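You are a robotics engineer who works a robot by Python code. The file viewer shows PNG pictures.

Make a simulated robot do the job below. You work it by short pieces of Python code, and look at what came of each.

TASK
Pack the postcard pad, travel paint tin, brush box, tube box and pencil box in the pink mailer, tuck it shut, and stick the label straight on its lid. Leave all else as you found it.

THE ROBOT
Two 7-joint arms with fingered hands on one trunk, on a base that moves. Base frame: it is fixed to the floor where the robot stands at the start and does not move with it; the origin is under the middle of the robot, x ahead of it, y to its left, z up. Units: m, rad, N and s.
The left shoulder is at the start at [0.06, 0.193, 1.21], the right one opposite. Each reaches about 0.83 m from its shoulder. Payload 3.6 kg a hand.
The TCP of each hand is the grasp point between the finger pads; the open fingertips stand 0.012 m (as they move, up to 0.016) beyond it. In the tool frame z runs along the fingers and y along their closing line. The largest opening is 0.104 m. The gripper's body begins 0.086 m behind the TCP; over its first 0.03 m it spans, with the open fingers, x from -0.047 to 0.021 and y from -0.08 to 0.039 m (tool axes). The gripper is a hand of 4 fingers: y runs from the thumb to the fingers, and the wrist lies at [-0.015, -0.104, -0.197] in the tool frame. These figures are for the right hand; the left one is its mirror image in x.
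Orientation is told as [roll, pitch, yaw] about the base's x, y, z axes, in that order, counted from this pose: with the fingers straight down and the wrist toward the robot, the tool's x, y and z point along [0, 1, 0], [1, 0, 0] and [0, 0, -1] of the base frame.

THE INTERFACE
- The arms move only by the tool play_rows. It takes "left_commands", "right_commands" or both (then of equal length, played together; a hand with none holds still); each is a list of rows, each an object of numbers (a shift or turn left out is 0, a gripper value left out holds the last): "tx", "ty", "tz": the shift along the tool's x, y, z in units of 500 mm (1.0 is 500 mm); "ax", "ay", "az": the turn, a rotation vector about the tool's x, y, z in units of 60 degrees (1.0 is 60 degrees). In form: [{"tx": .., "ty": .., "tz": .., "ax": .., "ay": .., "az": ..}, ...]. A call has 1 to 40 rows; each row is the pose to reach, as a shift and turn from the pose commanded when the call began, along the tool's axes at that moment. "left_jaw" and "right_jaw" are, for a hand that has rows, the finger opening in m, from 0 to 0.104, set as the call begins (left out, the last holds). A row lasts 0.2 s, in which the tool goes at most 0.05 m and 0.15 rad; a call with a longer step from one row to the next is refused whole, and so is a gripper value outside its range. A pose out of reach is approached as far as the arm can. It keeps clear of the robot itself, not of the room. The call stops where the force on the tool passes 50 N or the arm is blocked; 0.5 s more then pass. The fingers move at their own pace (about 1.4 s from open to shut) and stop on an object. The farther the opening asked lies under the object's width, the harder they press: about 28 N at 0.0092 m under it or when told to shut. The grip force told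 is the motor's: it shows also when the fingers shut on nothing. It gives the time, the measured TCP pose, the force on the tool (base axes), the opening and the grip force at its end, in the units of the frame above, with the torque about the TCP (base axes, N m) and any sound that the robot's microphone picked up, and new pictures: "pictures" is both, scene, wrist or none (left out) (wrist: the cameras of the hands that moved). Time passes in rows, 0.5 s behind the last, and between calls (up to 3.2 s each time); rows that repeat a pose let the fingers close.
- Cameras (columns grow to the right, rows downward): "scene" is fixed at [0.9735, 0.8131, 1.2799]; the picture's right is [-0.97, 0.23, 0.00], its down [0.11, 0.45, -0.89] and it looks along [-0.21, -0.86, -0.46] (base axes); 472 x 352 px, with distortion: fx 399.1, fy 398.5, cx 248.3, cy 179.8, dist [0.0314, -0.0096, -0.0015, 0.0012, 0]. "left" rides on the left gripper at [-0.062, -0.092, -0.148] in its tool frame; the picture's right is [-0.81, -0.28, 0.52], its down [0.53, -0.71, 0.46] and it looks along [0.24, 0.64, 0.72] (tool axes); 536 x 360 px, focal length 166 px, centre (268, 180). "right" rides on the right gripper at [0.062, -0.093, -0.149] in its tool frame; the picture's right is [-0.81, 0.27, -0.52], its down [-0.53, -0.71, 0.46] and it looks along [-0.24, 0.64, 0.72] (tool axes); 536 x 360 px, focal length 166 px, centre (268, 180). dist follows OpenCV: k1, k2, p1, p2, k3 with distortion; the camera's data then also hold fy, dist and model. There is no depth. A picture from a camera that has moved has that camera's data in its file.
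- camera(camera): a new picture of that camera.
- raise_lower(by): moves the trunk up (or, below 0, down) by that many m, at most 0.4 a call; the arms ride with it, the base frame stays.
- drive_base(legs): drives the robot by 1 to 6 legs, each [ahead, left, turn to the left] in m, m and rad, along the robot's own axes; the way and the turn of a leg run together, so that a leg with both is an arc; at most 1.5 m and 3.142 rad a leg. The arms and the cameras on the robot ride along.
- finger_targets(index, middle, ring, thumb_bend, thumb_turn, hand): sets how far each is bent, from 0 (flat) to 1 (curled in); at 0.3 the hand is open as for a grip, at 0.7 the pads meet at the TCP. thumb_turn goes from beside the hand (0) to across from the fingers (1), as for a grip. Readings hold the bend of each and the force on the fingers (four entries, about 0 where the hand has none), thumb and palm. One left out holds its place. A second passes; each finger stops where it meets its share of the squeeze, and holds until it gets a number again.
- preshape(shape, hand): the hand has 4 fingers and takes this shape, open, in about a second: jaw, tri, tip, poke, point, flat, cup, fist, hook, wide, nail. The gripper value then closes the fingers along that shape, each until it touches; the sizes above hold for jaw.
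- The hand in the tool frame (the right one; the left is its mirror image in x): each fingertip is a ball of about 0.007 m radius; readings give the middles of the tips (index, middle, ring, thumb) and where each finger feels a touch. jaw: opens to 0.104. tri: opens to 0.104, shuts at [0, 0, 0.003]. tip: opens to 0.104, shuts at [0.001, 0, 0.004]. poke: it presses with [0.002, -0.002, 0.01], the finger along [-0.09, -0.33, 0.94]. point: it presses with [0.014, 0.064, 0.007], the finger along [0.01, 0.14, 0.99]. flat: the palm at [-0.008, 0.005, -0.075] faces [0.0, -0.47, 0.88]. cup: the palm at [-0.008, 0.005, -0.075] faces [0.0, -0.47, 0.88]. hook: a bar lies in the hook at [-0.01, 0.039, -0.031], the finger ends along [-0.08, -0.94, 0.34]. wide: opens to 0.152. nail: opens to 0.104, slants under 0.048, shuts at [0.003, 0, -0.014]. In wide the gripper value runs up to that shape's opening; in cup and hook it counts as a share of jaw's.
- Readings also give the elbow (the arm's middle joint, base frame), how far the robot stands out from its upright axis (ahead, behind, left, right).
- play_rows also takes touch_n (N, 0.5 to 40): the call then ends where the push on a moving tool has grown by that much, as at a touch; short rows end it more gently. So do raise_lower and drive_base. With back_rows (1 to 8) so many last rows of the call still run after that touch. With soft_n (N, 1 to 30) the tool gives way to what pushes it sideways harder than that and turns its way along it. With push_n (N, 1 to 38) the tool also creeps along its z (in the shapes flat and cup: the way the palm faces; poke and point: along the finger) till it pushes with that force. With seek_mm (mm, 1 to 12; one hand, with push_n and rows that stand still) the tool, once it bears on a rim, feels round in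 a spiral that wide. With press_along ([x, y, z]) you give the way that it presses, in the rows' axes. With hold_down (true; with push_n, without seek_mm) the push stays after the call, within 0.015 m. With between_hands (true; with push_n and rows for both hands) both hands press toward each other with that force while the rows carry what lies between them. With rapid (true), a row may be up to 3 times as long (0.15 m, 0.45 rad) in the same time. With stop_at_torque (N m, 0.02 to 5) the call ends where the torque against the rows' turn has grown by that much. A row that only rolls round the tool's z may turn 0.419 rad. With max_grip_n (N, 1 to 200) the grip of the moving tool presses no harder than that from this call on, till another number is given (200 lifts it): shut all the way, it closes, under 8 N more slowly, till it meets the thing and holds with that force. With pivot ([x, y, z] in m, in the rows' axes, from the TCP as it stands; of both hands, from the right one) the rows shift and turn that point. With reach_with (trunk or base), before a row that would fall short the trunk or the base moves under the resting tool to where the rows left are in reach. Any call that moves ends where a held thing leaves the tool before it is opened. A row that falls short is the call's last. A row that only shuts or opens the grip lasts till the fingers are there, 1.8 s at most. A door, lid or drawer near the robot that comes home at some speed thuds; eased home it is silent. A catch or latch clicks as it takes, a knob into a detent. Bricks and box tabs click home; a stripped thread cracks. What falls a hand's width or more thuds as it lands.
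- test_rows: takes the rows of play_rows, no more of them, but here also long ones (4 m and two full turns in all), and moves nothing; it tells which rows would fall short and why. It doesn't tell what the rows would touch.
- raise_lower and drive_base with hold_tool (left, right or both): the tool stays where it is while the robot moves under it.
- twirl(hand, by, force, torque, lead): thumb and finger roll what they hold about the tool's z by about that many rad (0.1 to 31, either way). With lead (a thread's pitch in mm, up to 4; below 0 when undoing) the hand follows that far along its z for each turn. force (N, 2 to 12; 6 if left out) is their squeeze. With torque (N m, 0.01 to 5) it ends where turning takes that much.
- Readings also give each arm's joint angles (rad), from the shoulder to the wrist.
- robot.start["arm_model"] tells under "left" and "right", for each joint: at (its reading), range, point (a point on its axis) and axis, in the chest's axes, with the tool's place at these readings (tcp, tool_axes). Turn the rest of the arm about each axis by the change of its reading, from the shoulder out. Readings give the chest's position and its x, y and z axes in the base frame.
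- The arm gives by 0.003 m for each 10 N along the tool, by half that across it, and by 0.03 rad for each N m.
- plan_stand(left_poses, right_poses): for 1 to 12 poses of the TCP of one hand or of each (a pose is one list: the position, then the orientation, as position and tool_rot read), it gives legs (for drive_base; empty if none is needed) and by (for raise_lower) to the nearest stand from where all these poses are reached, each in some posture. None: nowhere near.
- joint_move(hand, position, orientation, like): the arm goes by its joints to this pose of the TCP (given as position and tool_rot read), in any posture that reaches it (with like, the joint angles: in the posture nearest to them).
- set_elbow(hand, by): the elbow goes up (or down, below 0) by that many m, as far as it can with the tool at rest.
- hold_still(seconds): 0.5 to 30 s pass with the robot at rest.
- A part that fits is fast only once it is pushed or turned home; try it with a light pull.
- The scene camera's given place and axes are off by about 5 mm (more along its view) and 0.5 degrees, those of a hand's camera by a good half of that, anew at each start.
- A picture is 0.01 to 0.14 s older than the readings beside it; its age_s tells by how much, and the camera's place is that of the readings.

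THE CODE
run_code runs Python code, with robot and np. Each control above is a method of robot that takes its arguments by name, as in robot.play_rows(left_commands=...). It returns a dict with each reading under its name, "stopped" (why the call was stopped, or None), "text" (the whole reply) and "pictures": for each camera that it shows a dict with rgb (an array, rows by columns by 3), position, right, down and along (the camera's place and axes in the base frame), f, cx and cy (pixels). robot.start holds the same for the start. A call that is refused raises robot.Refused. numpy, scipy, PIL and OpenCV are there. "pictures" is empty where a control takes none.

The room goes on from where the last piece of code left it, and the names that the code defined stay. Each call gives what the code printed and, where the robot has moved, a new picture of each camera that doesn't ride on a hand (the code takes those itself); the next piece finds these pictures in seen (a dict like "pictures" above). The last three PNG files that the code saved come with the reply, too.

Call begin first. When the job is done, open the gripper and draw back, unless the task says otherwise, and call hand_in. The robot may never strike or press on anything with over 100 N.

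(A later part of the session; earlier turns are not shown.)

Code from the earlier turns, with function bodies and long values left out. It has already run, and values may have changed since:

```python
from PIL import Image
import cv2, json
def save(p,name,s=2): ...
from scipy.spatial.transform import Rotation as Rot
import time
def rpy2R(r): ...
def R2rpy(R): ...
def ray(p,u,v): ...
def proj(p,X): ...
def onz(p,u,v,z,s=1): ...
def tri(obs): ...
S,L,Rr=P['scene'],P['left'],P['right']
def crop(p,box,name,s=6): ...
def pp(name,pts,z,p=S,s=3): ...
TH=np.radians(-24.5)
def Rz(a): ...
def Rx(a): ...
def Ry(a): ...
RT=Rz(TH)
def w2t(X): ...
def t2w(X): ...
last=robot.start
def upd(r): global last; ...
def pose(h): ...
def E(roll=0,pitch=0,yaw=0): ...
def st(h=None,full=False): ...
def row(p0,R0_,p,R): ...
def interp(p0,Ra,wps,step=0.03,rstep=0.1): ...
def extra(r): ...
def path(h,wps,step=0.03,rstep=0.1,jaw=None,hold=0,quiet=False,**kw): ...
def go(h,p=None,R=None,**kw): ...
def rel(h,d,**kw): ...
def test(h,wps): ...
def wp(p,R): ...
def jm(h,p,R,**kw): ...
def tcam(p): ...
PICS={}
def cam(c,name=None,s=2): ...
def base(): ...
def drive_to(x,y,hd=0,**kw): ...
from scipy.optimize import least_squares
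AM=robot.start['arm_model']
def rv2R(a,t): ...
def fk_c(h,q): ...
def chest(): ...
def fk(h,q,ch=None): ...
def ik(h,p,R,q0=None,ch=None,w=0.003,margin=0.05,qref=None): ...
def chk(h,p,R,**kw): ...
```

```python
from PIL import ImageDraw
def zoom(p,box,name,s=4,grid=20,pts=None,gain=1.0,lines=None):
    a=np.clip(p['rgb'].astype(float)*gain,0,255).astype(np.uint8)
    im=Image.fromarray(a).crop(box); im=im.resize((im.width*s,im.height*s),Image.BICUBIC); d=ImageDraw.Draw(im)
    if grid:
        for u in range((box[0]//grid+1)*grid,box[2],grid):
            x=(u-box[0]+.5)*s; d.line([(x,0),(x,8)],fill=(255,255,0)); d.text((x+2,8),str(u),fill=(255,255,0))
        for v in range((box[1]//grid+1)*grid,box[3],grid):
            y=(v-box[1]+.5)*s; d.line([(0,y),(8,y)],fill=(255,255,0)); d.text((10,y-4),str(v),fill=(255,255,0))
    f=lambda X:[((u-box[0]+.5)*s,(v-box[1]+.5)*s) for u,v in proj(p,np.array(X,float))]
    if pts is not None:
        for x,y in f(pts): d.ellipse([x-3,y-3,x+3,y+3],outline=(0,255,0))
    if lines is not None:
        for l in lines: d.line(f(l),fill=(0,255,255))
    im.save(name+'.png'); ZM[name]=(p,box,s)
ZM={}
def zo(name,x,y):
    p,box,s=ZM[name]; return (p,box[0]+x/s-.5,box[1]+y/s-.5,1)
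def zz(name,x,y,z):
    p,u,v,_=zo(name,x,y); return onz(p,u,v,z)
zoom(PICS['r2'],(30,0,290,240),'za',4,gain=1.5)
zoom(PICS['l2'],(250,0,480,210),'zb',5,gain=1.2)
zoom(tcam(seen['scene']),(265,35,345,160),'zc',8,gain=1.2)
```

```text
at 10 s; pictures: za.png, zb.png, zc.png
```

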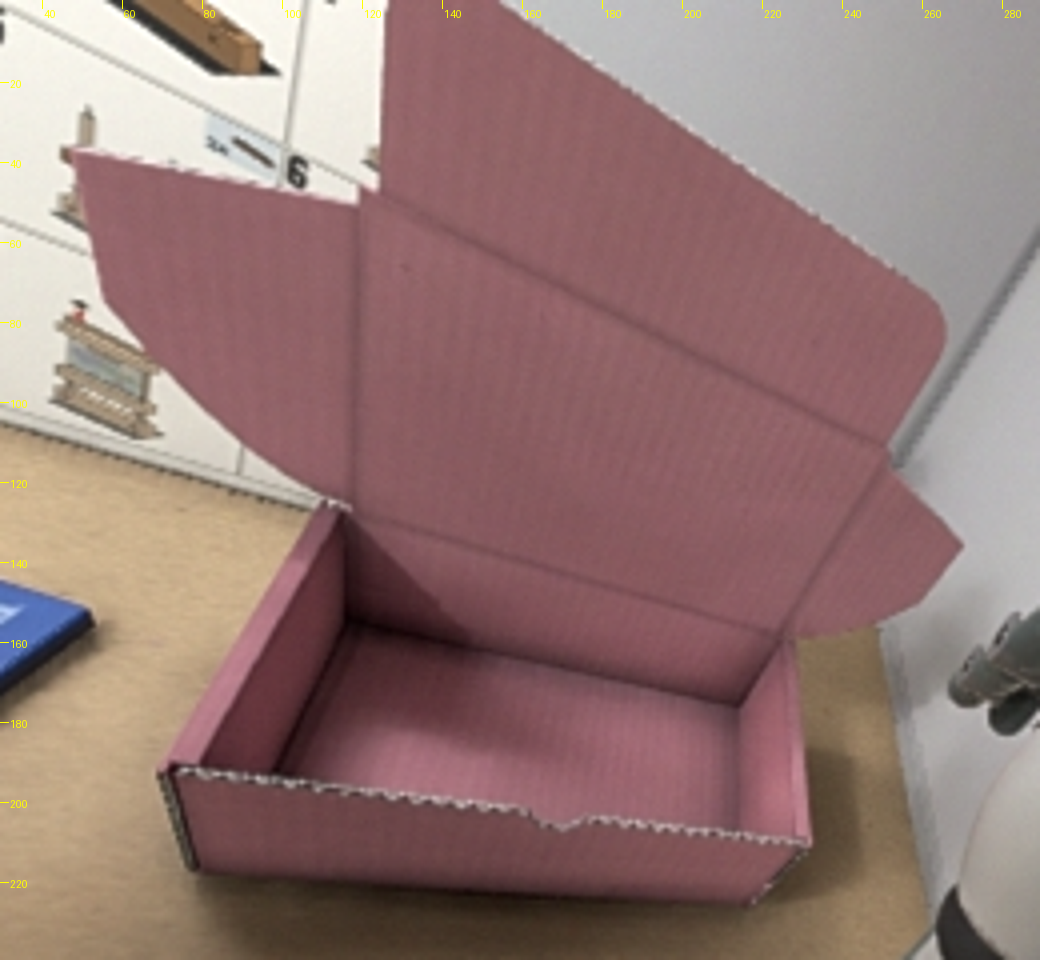

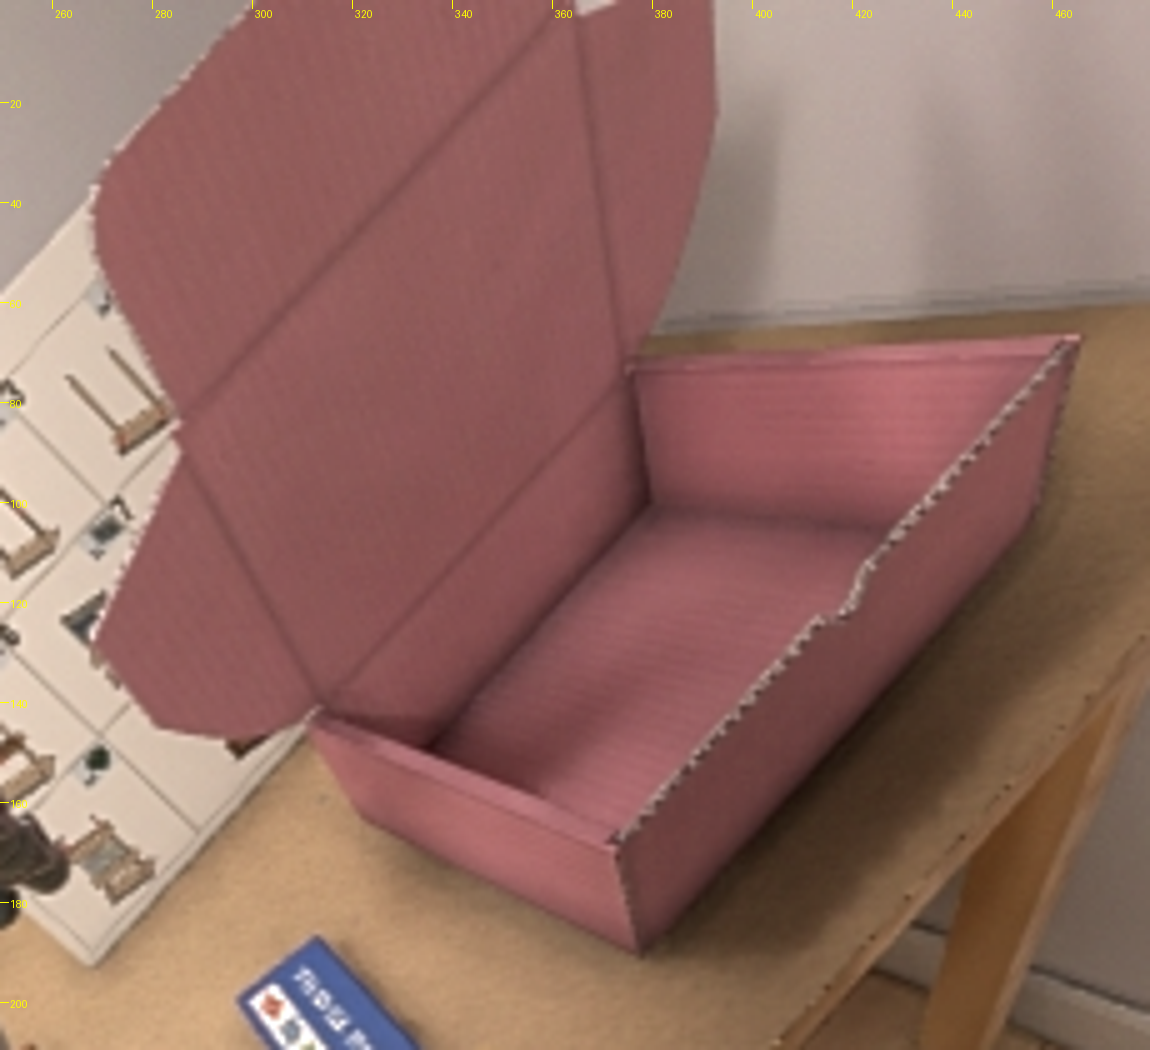

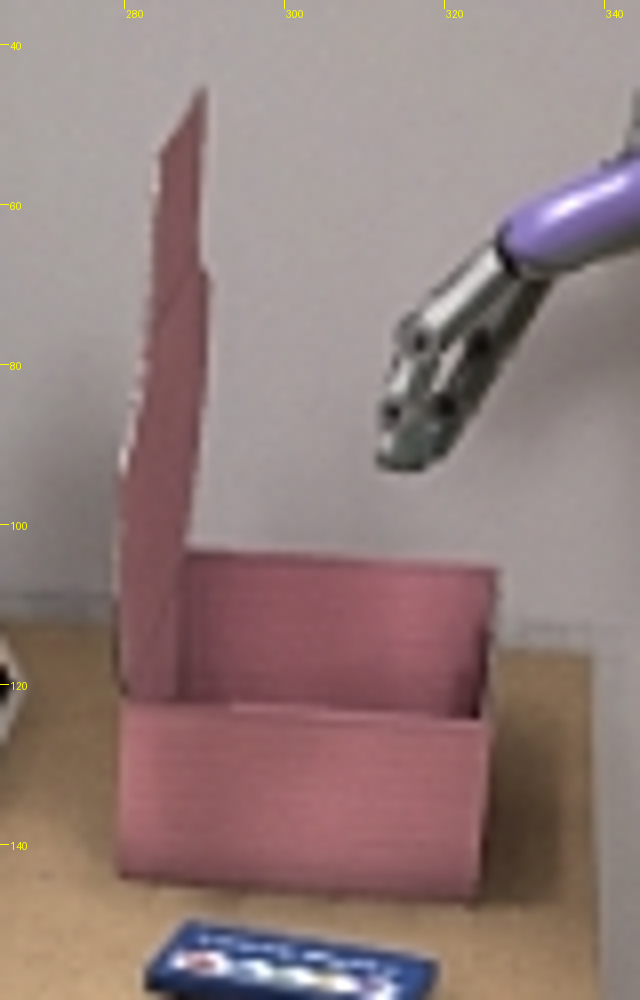

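```python
pts=dict(
FLtop=[('za',160,772),('zb',613,848),('zc',488,724)],
FLbot=[('za',193,870),('zb',640,953),('zc',476,900)],
FRtop=[('za',812,843),('zb',1082,338),('zc',497,570)],
FRbot=[('za',752,905),('zb',1035,515)],
BLtop=[('za',325,502),('zb',310,715),('zc',120,703)],
BLbot=[('zb',362,820),('zc',120,878)],
BRtop=[('za',794,640),('zb',640,355)],
inBRbot=[('za',740,703),('zb',650,502)],
hingeL=[('za',353,512),('zb',322,703)],
hingeR=[('za',782,635),('zb',628,372)],
lidL=[('za',360,186),('zb',174,432)],
wingLroot=[('za',358,205),('zb',183,455)],
wingRroot=[('za',890,462),('zb',577,15)],
wingLtip=[('za',73,150),('zb',93,645)],
wingLtip2=[('za',105,298),('zb',157,727)],
wingRtip2=[('za',920,602),('zb',718,112)],
notch=[('za',560,827),('zb',850,608)],
)
M={}
for k,v in pts.items():
    X,e=tri([zo(*a) for a in v]); M[k]=X; print(k,X,e)
    if len(v)==3: print('     hands only',tri([zo(*a) for a in v[:2]]))
def onplane(o,n,d0):
    p,u,v,_=o; c,d=ray(p,u,v); n=np.array(n,float); return c+d*(d0-c@n)/(d@n)
for a in [('za',888,447),('za',963,545),('za',945,320),('za',915,283),('za',503,0),('za',388,0),('za',381,190),('zb',95,195),('zb',250,10)]: print(a,onplane(zo(*a),[1,0,0],M['lidL'][0]))
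```

```text
FLtop [ 0.5428 -0.1988  0.818 ] [0.0034 0.0047 0.0053]
     hands only (array([ 0.5401, -0.199 ,  0.8279]), array([0.0002, 0.0002]))
FLbot [ 0.5423 -0.1993  0.736 ] [0.0047 0.0045 0.0063]
     hands only (array([ 0.5402, -0.1995,  0.7484]), array([0.0008, 0.0008]))
FRtop [ 0.5456 -0.4514  0.8157] [0.0069 0.0082 0.0099]
     hands only (array([ 0.5393, -0.4393,  0.8356]), array([0.0016, 0.0016]))
FRbot [ 0.5368 -0.4348  0.7631] [0. 0.]
BLtop [ 0.7025 -0.1985  0.82  ] [0.0036 0.0071 0.0077]
     hands only (array([ 0.6942, -0.1987,  0.8326]), array([0.0016, 0.0016]))
BLbot [ 0.7002 -0.1982  0.7339] [0.0054 0.0054]
BRtop [ 0.6925 -0.4357  0.8369] [0.0011 0.0011]
inBRbot [ 0.6906 -0.4265  0.7607] [0.0013 0.0013]
hingeL [ 0.6966 -0.2085  0.8296] [0.0018 0.0018]
hingeR [ 0.6939 -0.4276  0.8353] [0. 0.]
lidL [ 0.6969 -0.2081  0.9815] [0.002 0.002]
wingLroot [ 0.6982 -0.2073  0.9731] [0.001 0.001]
wingRroot [ 0.6971 -0.4292  0.9776] [0.0014 0.0014]
wingLtip [ 0.6991 -0.1349  0.9454] [0.0009 0.0009]
wingLtip2 [ 0.6985 -0.1352  0.8944] [0.0006 0.0006]
wingRtip2 [ 0.6917 -0.4947  0.9025] [0.0012 0.0012]
notch [ 0.5396 -0.3225  0.8224] [0.0005 0.0005]
('za', 888, 447) [ 0.6969 -0.4241  0.9831]
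('za', 963, 545) [ 0.6969 -0.4978  0.949 ]
('za', 945, 320) [ 0.6969 -0.4159  1.0503]
('za', 915, 283) [ 0.6969 -0.3959  1.056 ]
('za', 503, 0) [ 0.6969 -0.2414  1.0558]
('za', 388, 0) [ 0.6969 -0.2136  1.0373]
('za', 381, 190) [ 0.6969 -0.2137  0.9816]
('zb', 95, 195) [ 0.6969 -0.2223  1.0561]
('zb', 250, 10) [ 0.6969 -0.2963  1.0596]
at 10 s; pictures: none, as the robot has not moved
```

```python
CAL={'left':[PICS['l1'],PICS['l2'],tcam(L)],'right':[PICS['r1'],PICS['r2'],tcam(Rr)]}
go('left',[0.50,0.30,0.98],E(0,-10,0),quiet=True)
CAL['left'].append(cam('left'))
for p,R in [([0.50,-0.22,0.96],E(0,-5,0)),([0.54,-0.10,0.92],E(0,0,20)),([0.56,-0.04,0.92],E(0,0,45)),([0.55,-0.05,0.93],E(15,-10,10)),([0.55,0.02,0.92],E(-15,-20,0)),([0.55,0.05,0.92],E(0,0,-10)),([0.52,-0.12,0.90],E(0,10,0))]:
    go('right',p,R); print(last['stands out']); CAL['right'].append(cam('right'))
go('right',[0.48,-0.22,0.96],E(0,-10,10))
def sheet(ps,name,cols=3):
    h,w=ps[0]['rgb'].shape[:2]; rows=(len(ps)+cols-1)//cols; im=Image.new('RGB',(w*cols,h*rows))
    for i,p in enumerate(ps): im.paste(Image.fromarray(p['rgb']),((i%cols)*w,(i//cols)*h))
    im.save(name+'.png')
sheet(CAL['right'][3:],'sr')
for p,R in [([0.56,0.40,0.93],E(0,0,0)),([0.58,0.30,0.92],E(0,0,-25)),([0.58,0.2,0.93],E(0,0,-50)),([0.56,0.25,0.93],E(-15,-10,-10)),([0.56,0.2,0.93],E(15,-20,0)),([0.56,0.12,0.93],E(0,0,10)),([0.54,0.3,0.90],E(0,10,0))]:
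    go('left',p,R); CAL['left'].append(cam('left'))
sheet(CAL['left'][3:],'sl')
```

```text
>> left joints allow a turn about the tool's z of: [3.665, -1.047]
  >> right joints allow a turn about the tool's z of: [0.698, -3.84]
right p [ 0.5019 -0.2228  0.9569] rpy [-0.2 -5.1 -0. ] F [-0.5  0.3 -1.2] M [-0.    0.03  0.01] open 0.1037 gf 0.1 ff [0.0, 0.0, 0.1, 0.0, 0.0, 0.0]
[0.574, 0.26, 0.536, 0.48]
  >> right joints allow a turn about the tool's z of: [1.047, -3.142]
right p [ 0.5389 -0.0995  0.9211] rpy [ 0.   0.2 19.9] F [-0.7 -0.2  0.3] M [-0.01 -0.03  0.01] open 0.1037 gf 0.0 ff [0.1, 0.1, 0.0, 0.0, 0.0, 0.0]
[0.617, 0.26, 0.536, 0.401]
  >> right joints allow a turn about the tool's z of: [1.92, -1.571]
right p [ 0.5602 -0.0416  0.9236] rpy [-0.   0.1 45.3] F [ 0.3 -0.1  0.4] M [-0.02  0.    0.02] open 0.1037 gf 0.2 ff [0.0, 0.0, 0.0, 0.0, 0.0, 0.1]
[0.635, 0.26, 0.536, 0.373]
  >> right joints allow a turn about the tool's z of: [1.571, -3.491]
right p [ 0.5505 -0.0491  0.9281] rpy [ 15.3 -10.    9.9] F [-0.8 -0.   0.1] M [-0.01 -0.03 -0.04] open 0.1037 gf 0.0 ff [0.0, 0.0, 0.0, 0.0, 0.0, 0.0]
[0.624, 0.26, 0.536, 0.372]
  >> right joints allow a turn about the tool's z of: [1.222, -3.316]
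right p [0.5495 0.0209 0.9207] rpy [-14.9 -20.   -0.5] F [ 0.6 -0.2  0.3] M [-0.02  0.01 -0.02] open 0.1037 gf 0.0 ff [0.0, 0.0, 0.0, 0.0, 0.0, 0.0]
[0.618, 0.26, 0.536, 0.261]
  >> right joints allow a turn about the tool's z of: [0.873, -2.443]
right p [0.5496 0.0497 0.9195] rpy [-0.1 -0.1 -9.9] F [-0.3  0.2 -0.3] M [-0.02 -0.01 -0.01] open 0.1037 gf 0.1 ff [0.0, 0.0, 0.1, 0.0, 0.1, 0.0]
[0.625, 0.26, 0.536, 0.26]
  >> right joints allow a turn about the tool's z of: [2.443, -2.443]
right p [ 0.5207 -0.1202  0.901 ] rpy [ 0.1 10.2  0.3] F [ 0.1 -0.7 -0.4] M [ 0.03 -0.04  0.01] open 0.1037 gf 0.0 ff [0.0, 0.0, 0.0, 0.1, 0.0, 0.1]
[0.602, 0.26, 0.536, 0.396]
  >> right joints allow a turn about the tool's z of: [0.873, -3.84]
right p [ 0.4807 -0.2198  0.9606] rpy [ -0.3 -10.1  10.1] F [ 1.2 -0.5  0.9] M [-0.02  0.01  0.01] open 0.1037 gf 0.0 ff [0.1, 0.1, 0.1, 0.0, 0.1, 0.0]
  >> left joints allow a turn about the tool's z of: [1.396, -1.571]
left p [0.5621 0.4008 0.9303] rpy [-0.1  0.1 -0. ] F [ 0.   0.  -0.2] M [-0.02 -0.02  0.02] open 0.1035 gf 0.1 ff [0.0, 0.0, 0.1, 0.0, 0.0, 0.0]
  >> left joints allow a turn about the tool's z of: [1.222, -1.745]
left p [0.5793 0.2987 0.9199] rpy [  0.3   0.2 -25. ] F [ 0.1 -0.6 -0.4] M [ 0.05 -0.03  0.04] open 0.1035 gf 0.0 ff [0.1, 0.0, 0.1, 0.1, 0.0, 0.1]
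  >> left joints allow a turn about the tool's z of: [1.222, -1.92]
left p [0.5792 0.1989 0.9287] rpy [  0.1  -0.2 -49.8] F [-0.8  0.2  0.5] M [-0.02  0.05 -0.02] open 0.1035 gf 0.1 ff [0.0, 0.0, 0.0, 0.1, 0.0, 0.1]
  >> left joints allow a turn about the tool's z of: [2.793, -2.793]
left p [0.5606 0.2505 0.9325] rpy [-14.8  -9.9  -9.9] F [-0.3 -0.   0. ] M [0.02 0.01 0.  ] open 0.1035 gf 0.0 ff [0.0, 0.0, 0.1, 0.0, 0.0, 0.0]
  >> left joints allow a turn about the tool's z of: [4.189, -2.269]
left p [0.5579 0.2    0.9299] rpy [ 14.6 -20.1   0.1] F [0.4 0.4 0.1] M [-0.03 -0.    0.02] open 0.1035 gf 0.0 ff [0.0, 0.0, 0.0, 0.1, 0.0, 0.0]
  >> left joints allow a turn about the tool's z of: [2.618, -1.222]
left p [0.5608 0.1193 0.9309] rpy [ 0.1 -0.1  9.8] F [ 0.9 -0.3  0.4] M [ 0.01  0.02 -0.01] open 0.1035 gf 0.1 ff [0.1, 0.0, 0.0, 0.1, 0.1, 0.0]
  >> left joints allow a turn about the tool's z of: [1.745, -2.443]
left p [0.5378 0.302  0.9006] rpy [-0.3 10.  -0. ] F [-0.6 -0.5  1.1] M [ 0.01  0.02 -0.01] open 0.1035 gf 0.1 ff [0.0, 0.0, 0.0, 0.0, 0.0, 0.1]
at 37 s; pictures: scene, sr.png, sl.png
```

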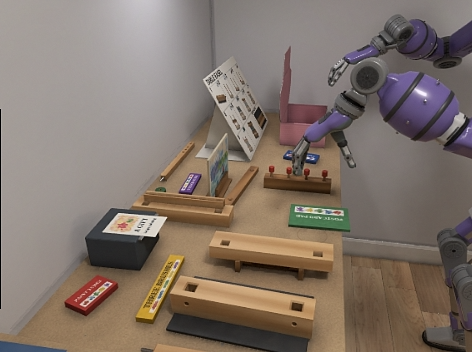

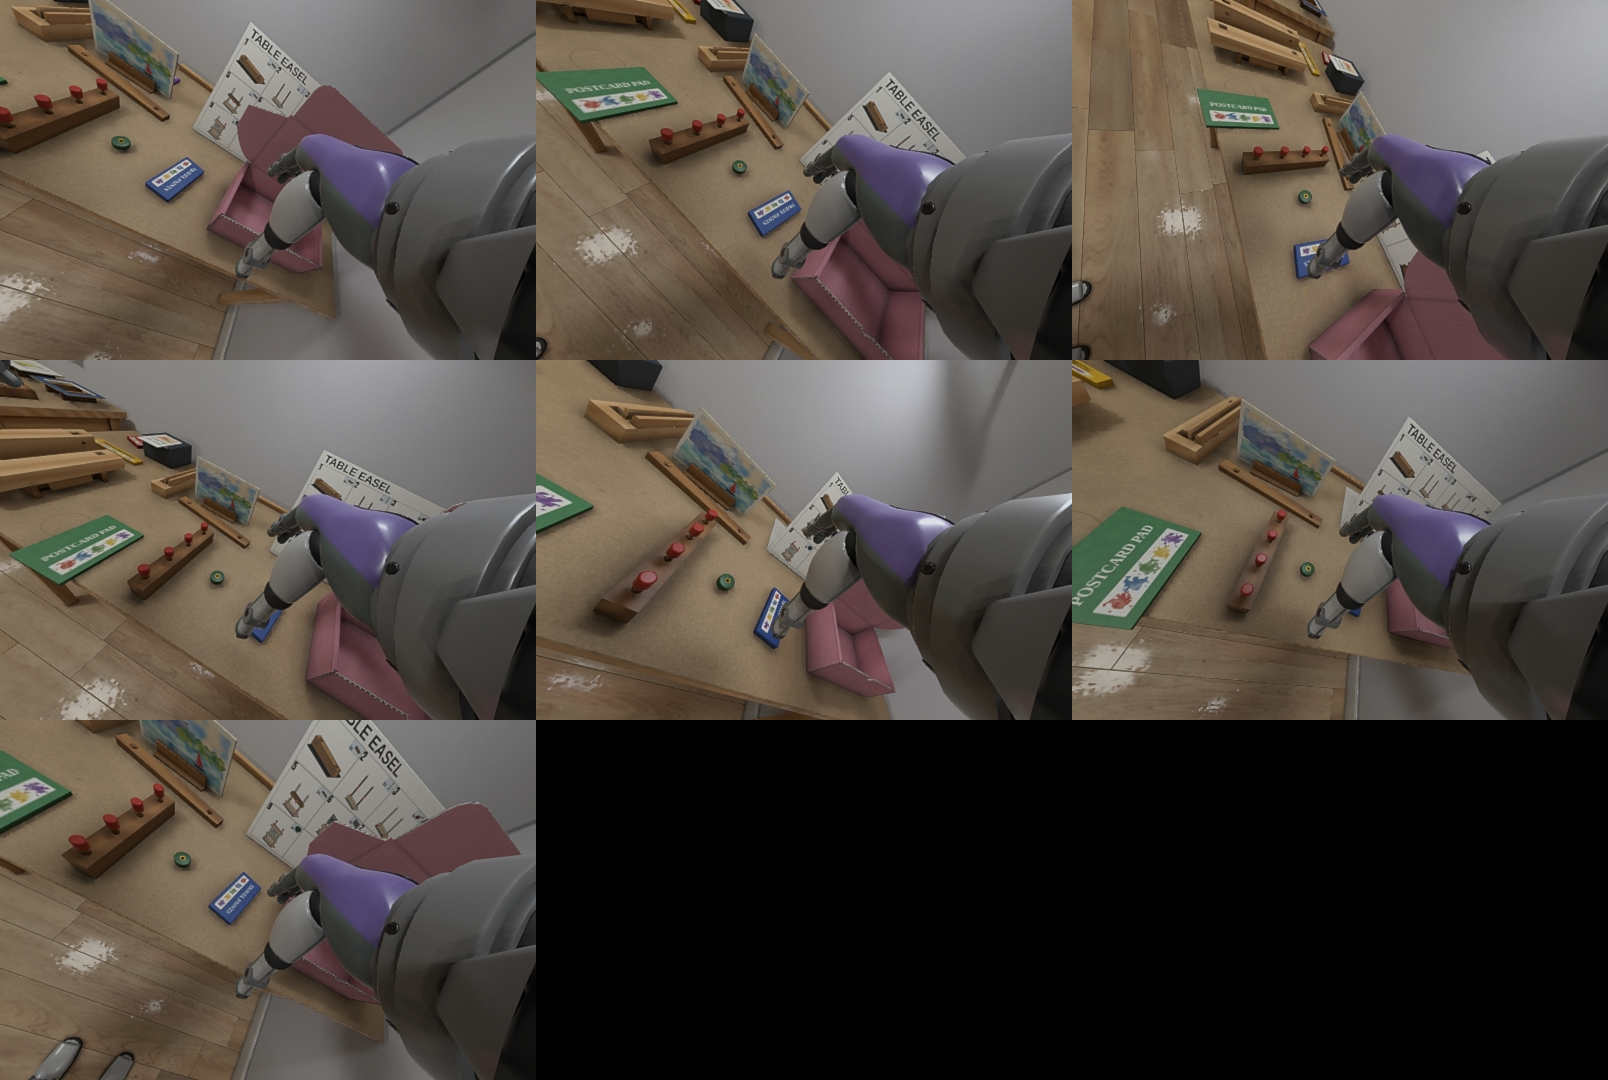

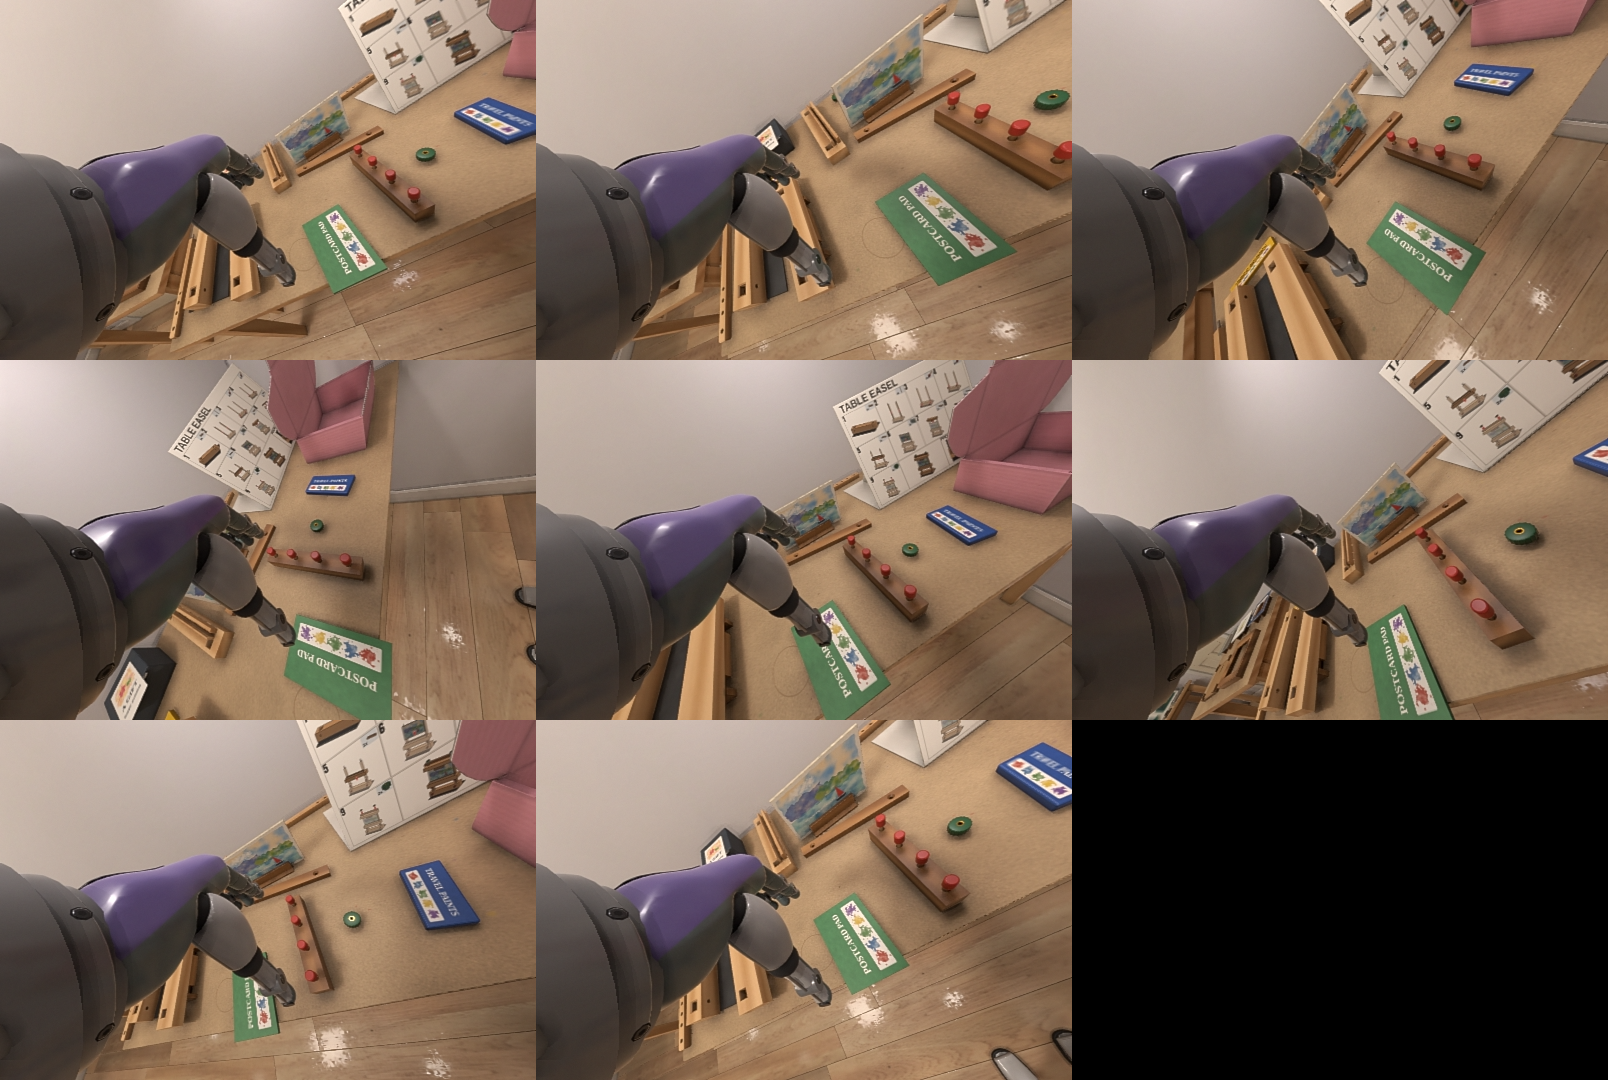

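```python
sift=cv2.SIFT_create(contrastThreshold=0.02)
polyR=np.array([(536,120),(440,140),(400,150),(320,125),(290,130),(260,170),(270,200),(228,265),(245,290),(300,255),(330,245),(375,285),(400,360),(536,360)])
def feats(p,h):
    g=cv2.cvtColor(cv2.resize(p['rgb'],None,fx=2,fy=2,interpolation=cv2.INTER_CUBIC),cv2.COLOR_RGB2GRAY)
    g=cv2.createCLAHE(2.0,(4,4)).apply(g)
    m=np.full(g.shape,255,np.uint8)
    if h!='scene':
        po=polyR.copy()
        if h=='left': po[:,0]=536-po[:,0]
        cv2.fillPoly(m,[(po*2).astype(np.int32)],0)
    k,d=sift.detectAndCompute(g,m)
    return (np.array([x.pt for x in k])+.25)/2-.5,d
views=[('left',p) for p in CAL['left']]+[('right',p) for p in CAL['right']]
F=[feats(p,h) for h,p in views]
def CM(p): return np.array([p['right'],p['down'],p['along']]).T
def nrm(p,uv):
    if p.get('dist') is not None:
        K=np.array([[p['f'],0,p['cx']],[0,p.get('fy',p['f']),p['cy']],[0,0,1]]); xy=cv2.undistortPoints(uv.reshape(-1,1,2).astype(float),K,np.array(p['dist']))[:,0]
    else: xy=(uv-[p['cx'],p['cy']])/p['f']
    d=np.c_[xy,np.ones(len(xy))]; return d/np.linalg.norm(d,axis=1)[:,None]
bf=cv2.BFMatcher(); MT=[]
def epi(c1,d1,c2,d2):
    b=c2-c1; n=np.cross(d1,d2); 
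    e=np.einsum('ij,j->i',n,b); s=np.sqrt(np.sum(np.cross(b,d1)**2,1)+np.sum(np.cross(b,d2)**2,1)); return e/s
for i in range(len(views)):
    for j in range(i+1,len(views)):
        m=[a for a,b in bf.knnMatch(F[i][1],F[j][1],k=2) if a.distance<0.75*b.distance]
        if len(m)<5: continue
        u1=F[i][0][[a.queryIdx for a in m]];u2=F[j][0][[a.trainIdx for a in m]]
        p1,p2=views[i][1],views[j][1]
        if np.linalg.norm(p1['position']-p2['position'])<0.04: continue
        e=epi(p1['position'],nrm(p1,u1)@CM(p1).T,p2['position'],nrm(p2,u2)@CM(p2).T)
        k=np.abs(e)<0.03
        if k.sum()>=5: MT.append((i,j,u1[k],u2[k]))
print(len(MT),sum(len(m[2]) for m in MT),'cross',sum(len(m[2]) for m in MT if views[m[0]][0]!=views[m[1]][0]))
nv=len(views)
def camp(x,i):
    h,p=views[i]; o=0 if h=='left' else 6; C=CM(p); y=x[14+6*i:20+6*i]
    return p['position']+C@(x[o:o+3]+y[:3]), C@Rot.from_rotvec(x[o+3:o+6]+y[3:]).as_matrix()
def res(x):
    cs=[camp(x,i) for i in range(nv)]; out=[]
    for i,j,u1,u2 in MT:
        e=epi(cs[i][0],nrm(views[i][1],u1+x[12:14])@cs[i][1].T,cs[j][0],nrm(views[j][1],u2+x[12:14])@cs[j][1].T)/0.002
        out.append(np.sign(e)*np.sqrt(np.log1p(e*e))*0.6)
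    out.append(x[:12]/np.tile([.003]*3+[.006]*3,2)); out.append((x[12:14]-0.25)/0.3)
    out.append(x[14:]/np.tile([.0005]*3+[.0015]*3,nv))
    return np.concatenate(out)
x0=np.zeros(14+6*nv); t=time.time()
s=least_squares(res,x0,x_scale=np.r_[[.001]*12,.1,.1,[.001]*(6*nv)],max_nfev=20); print(time.time()-t,0.5*np.sum(res(x0)**2),s.cost)
print(s.x[:6],s.x[6:12],s.x[12:14]); print(np.sqrt(np.diag(np.linalg.inv(s.jac.T@s.jac)))[:14]); print(s.x[14:].reshape(-1,6).std(0))
```

```text
197 22064 cross 8682
226.82831192016602 5885.673394832895 2181.4828034837624
[ 0.0035 -0.0005  0.0058  0.0025 -0.0067  0.0045] [ 0.0029  0.0015 -0.0001 -0.0022  0.0004  0.0068] [0.5771 0.4632]
[0.0006 0.0005 0.0006 0.001  0.001  0.001  0.0006 0.0005 0.0006 0.0011 0.001  0.0009 0.0811 0.0855]
[0.0005 0.0005 0.0004 0.001  0.0011 0.0009]
at 37 s; pictures: none, as the robot has not moved
```

```python
DEL={'left':s.x[:6].copy(),'right':s.x[6:12].copy(),'scene':np.zeros(6)}
def fix(p,h):
    q=dict(p); C=CM(p); d=DEL[h]; q['position']=p['position']+C@d[:3]; C=C@Rot.from_rotvec(d[3:]).as_matrix()
    q['right'],q['down'],q['along']=C.T
    if h!='scene': q['cx']=p['cx']-.55; q['cy']=p['cy']-.47
    return q
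def cam(c,name=None,s=2):
    r=upd(robot.camera(camera=c)); p=fix(tcam(r['pictures'][c]),c)
    if name: PICS[name]=p; save(p,name+'.png',s)
    return p
CL=[fix(p,'left') for p in CAL['left']]; CR=[fix(p,'right') for p in CAL['right']]
ZM['za']=(CR[1],)+ZM['za'][1:]; ZM['zb']=(CL[1],)+ZM['zb'][1:]
for k,v in pts.items():
    v=[a for a in v if a[0]!='zc']
    if len(v)<2: continue
    X,e=tri([zo(*a) for a in v]); M[k]=X; print(k,X,e)
zoom(CL[5],(320,150,500,300),'p1',6)
zoom(CR[8],(0,130,150,290),'p2',6,gain=1.5)
zoom(CR[4],(0,50,160,140),'p3',7,gain=1.5)
```

```text
FLtop [ 0.5431 -0.1999  0.8226] [0.0005 0.0005]
FLbot [ 0.5436 -0.2004  0.7417] [0. 0.]
FRtop [ 0.5462 -0.4511  0.8202] [0.0012 0.0012]
FRbot [ 0.5432 -0.4453  0.7459] [0.001 0.001]
BLtop [ 0.6992 -0.2008  0.827 ] [0.0005 0.0005]
BRtop [ 0.7037 -0.447   0.8235] [0.0002 0.0002]
inBRbot [ 0.7017 -0.437   0.745 ] [0.0016 0.0016]
hingeL [ 0.7019 -0.2108  0.8236] [0.0007 0.0007]
hingeR [ 0.7049 -0.4384  0.8221] [0.0009 0.0009]
lidL [ 0.7014 -0.211   0.978 ] [0.0004 0.0004]
wingLroot [ 0.7026 -0.2101  0.9695] [0.0013 0.0013]
wingRroot [ 0.7075 -0.4404  0.9697] [0.0008 0.0008]
wingLtip [ 0.702  -0.1369  0.9428] [0.0012 0.0012]
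wingLtip2 [ 0.7016 -0.137   0.8914] [0.0011 0.0011]
wingRtip2 [ 0.7045 -0.5105  0.8898] [0.0002 0.0002]
notch [ 0.5445 -0.3271  0.8117] [0.0001 0.0001]
at 37 s; pictures: p1.png, p2.png, p3.png
```

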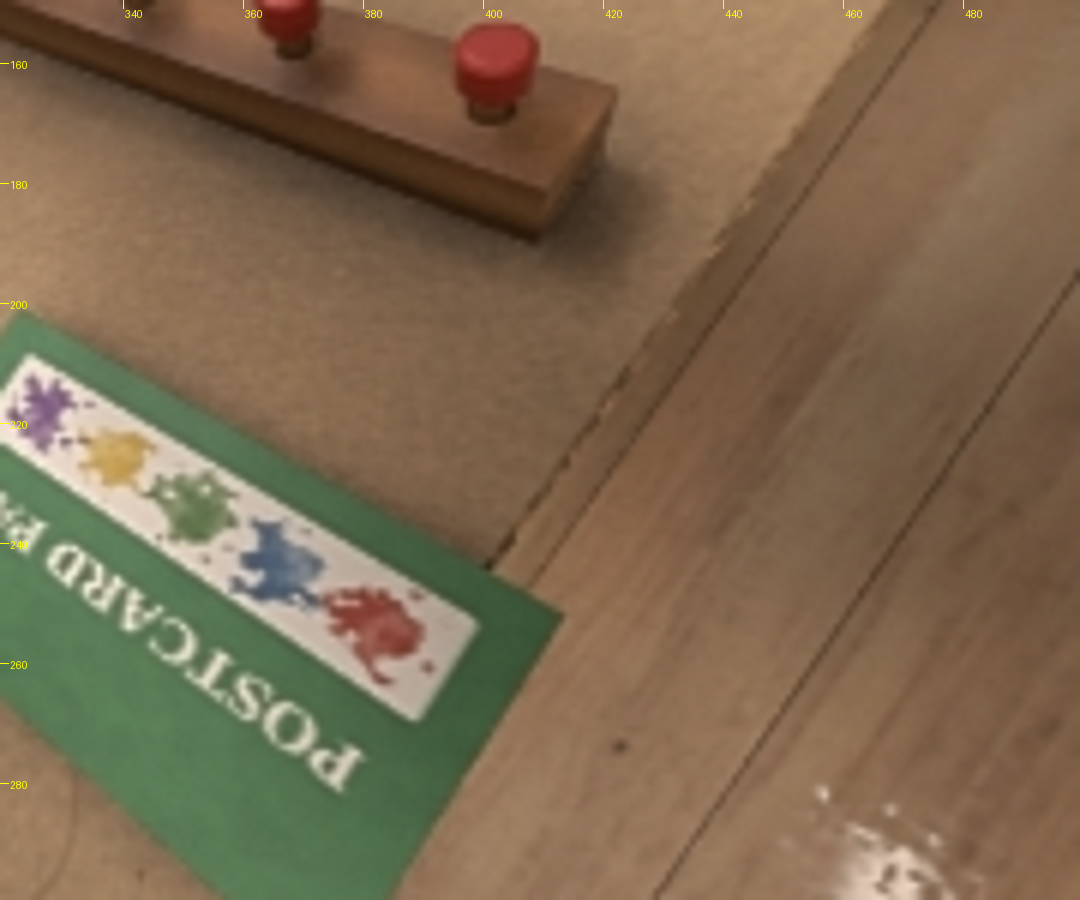

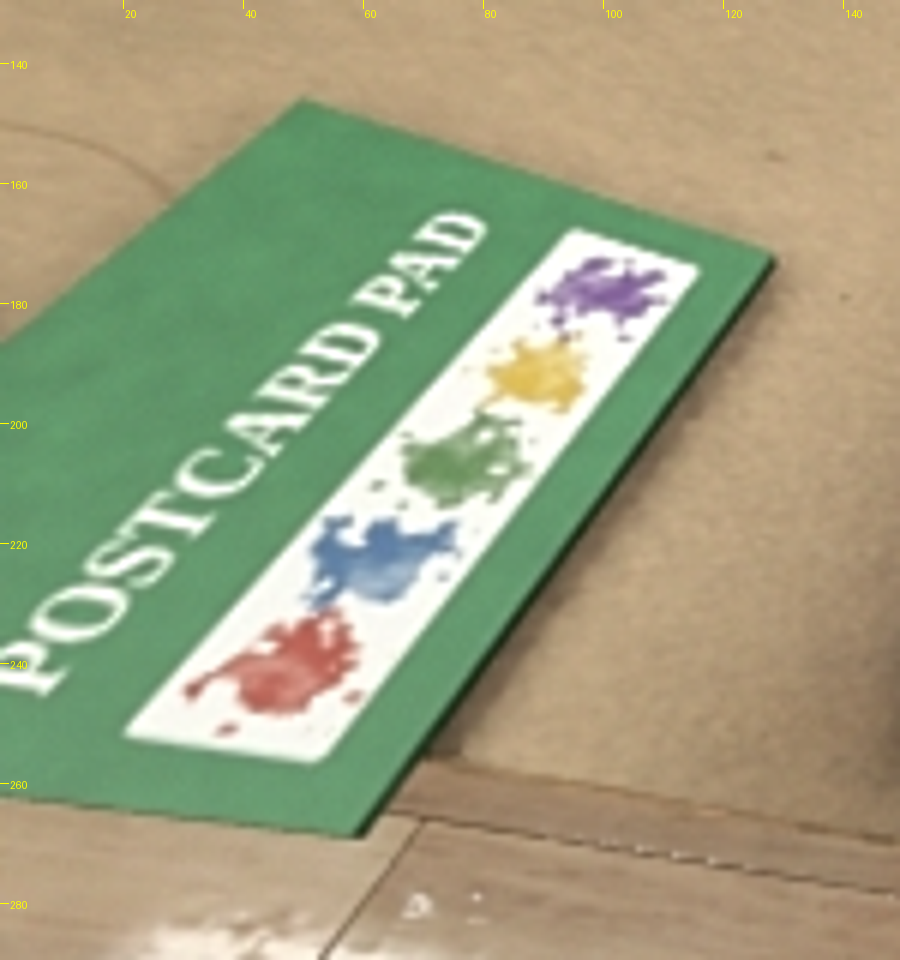

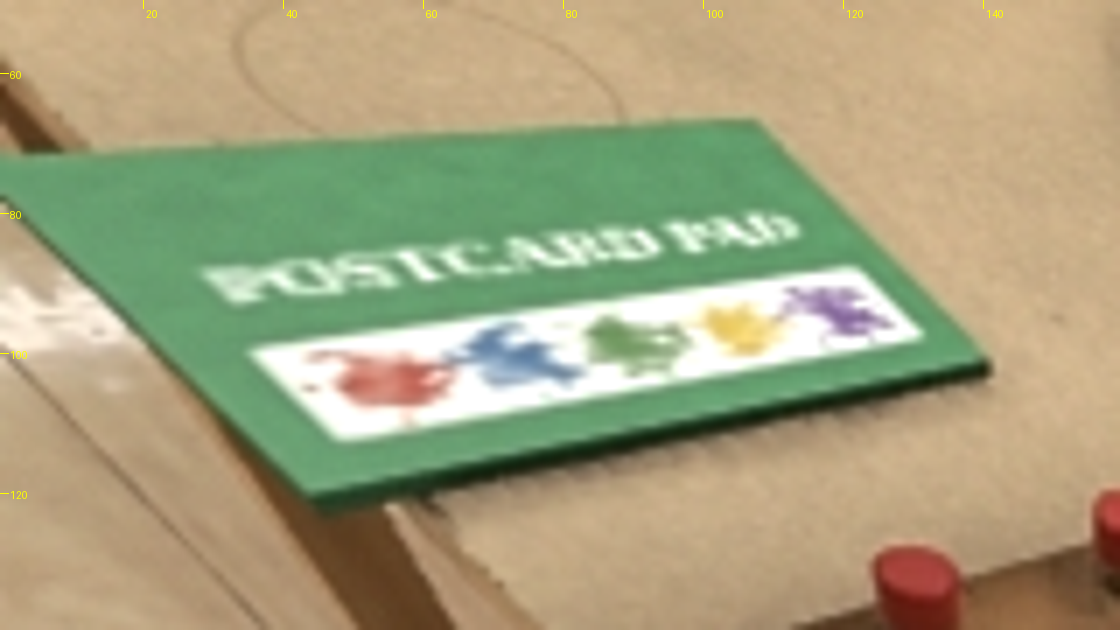

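```python
A=tri([zo('p1',566,615),zo('p2',354,836),zo('p3',306,494)]);print(A)
B=tri([zo('p1',20,308),zo('p2',772,254),zo('p3',985,360)]);print(B)
C_=tri([zo('p2',303,97),zo('p3',756,119)]);print(C_)
print('bottom',onplane(zo('p3',324,516),[0,1,0],A[0][1]),onplane(zo('p3',992,374),[0,1,0],B[0][1]),onplane(zo('p3',306,494),[0,1,0],A[0][1]),onplane(zo('p3',985,360),[0,1,0],B[0][1]))
print('edge',tri([zo('p1',488,568),zo('p2',422,757),zo('p3',385,505)]))
def ortho(p,z,x0,x1,y0,y1,res=0.0004,gain=1.0,grid=0.02):
    xs=np.arange(x1,x0,-res); ys=np.arange(y1,y0,-res)
    X,Y=np.meshgrid(xs,ys,indexing='ij'); W=np.stack([X.ravel(),Y.ravel(),np.full(X.size,z)],1)
    uv=proj(p,W).reshape(len(xs),len(ys),2).astype(np.float32)
    im=cv2.remap(p['rgb'],uv[...,0],uv[...,1],cv2.INTER_CUBIC)
    im=Image.fromarray(np.clip(im*float(gain),0,255).astype(np.uint8)); d=ImageDraw.Draw(im)
    for x in np.arange(np.ceil(x0/grid)*grid,x1,grid):
        r=(x1-x)/res; d.text((2,r-5),'%.2f'%x,fill=(255,255,0))
        for y in np.arange(np.ceil(y0/grid)*grid,y1,grid):
            c=(y1-y)/res; d.line([(c-2,r),(c+2,r)],fill=(0,255,255)); d.line([(c,r-2),(c,r+2)],fill=(0,255,255))
    for y in np.arange(np.ceil(y0/grid)*grid,y1,grid): d.text(((y1-y)/res-12,2),'%.2f'%y,fill=(255,255,0))
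    return im
def side(ims,name):
    im=Image.new('RGB',(sum(i.width for i in ims),max(i.height for i in ims)));x=0
    for i in ims: im.paste(i,(x,0)); x+=i.width
    im.save(name+'.png')
side([ortho(CL[5],A[0][2],0.44,0.66,0.18,0.38),ortho(CL[4],A[0][2],0.44,0.66,0.18,0.38),ortho(CR[6],A[0][2],0.44,0.66,0.18,0.38,gain=1.4)],'o1')
side([ortho(CL[9],0.754,0.52,0.70,-0.16,0.0),ortho(CR[4],0.754,0.52,0.70,-0.16,0.0,gain=1.4),ortho(CL[7],0.754,0.52,0.70,-0.16,0.0)],'o2')
```

```text
(array([0.4706, 0.2224, 0.747 ]), array([0.0003, 0.0003, 0.0003]))
(array([0.6171, 0.2287, 0.7479]), array([0.0009, 0.0007, 0.0011]))
(array([0.6156, 0.3306, 0.7449]), array([0.0003, 0.0003]))
bottom [0.4709 0.2224 0.7396] [0.6182 0.2287 0.7412] [0.4704 0.2224 0.7467] [0.6164 0.2287 0.747 ]
edge (array([0.4844, 0.2222, 0.7409]), array([0.0025, 0.0021, 0.0039]))
at 37 s; pictures: o1.png, o2.png
```

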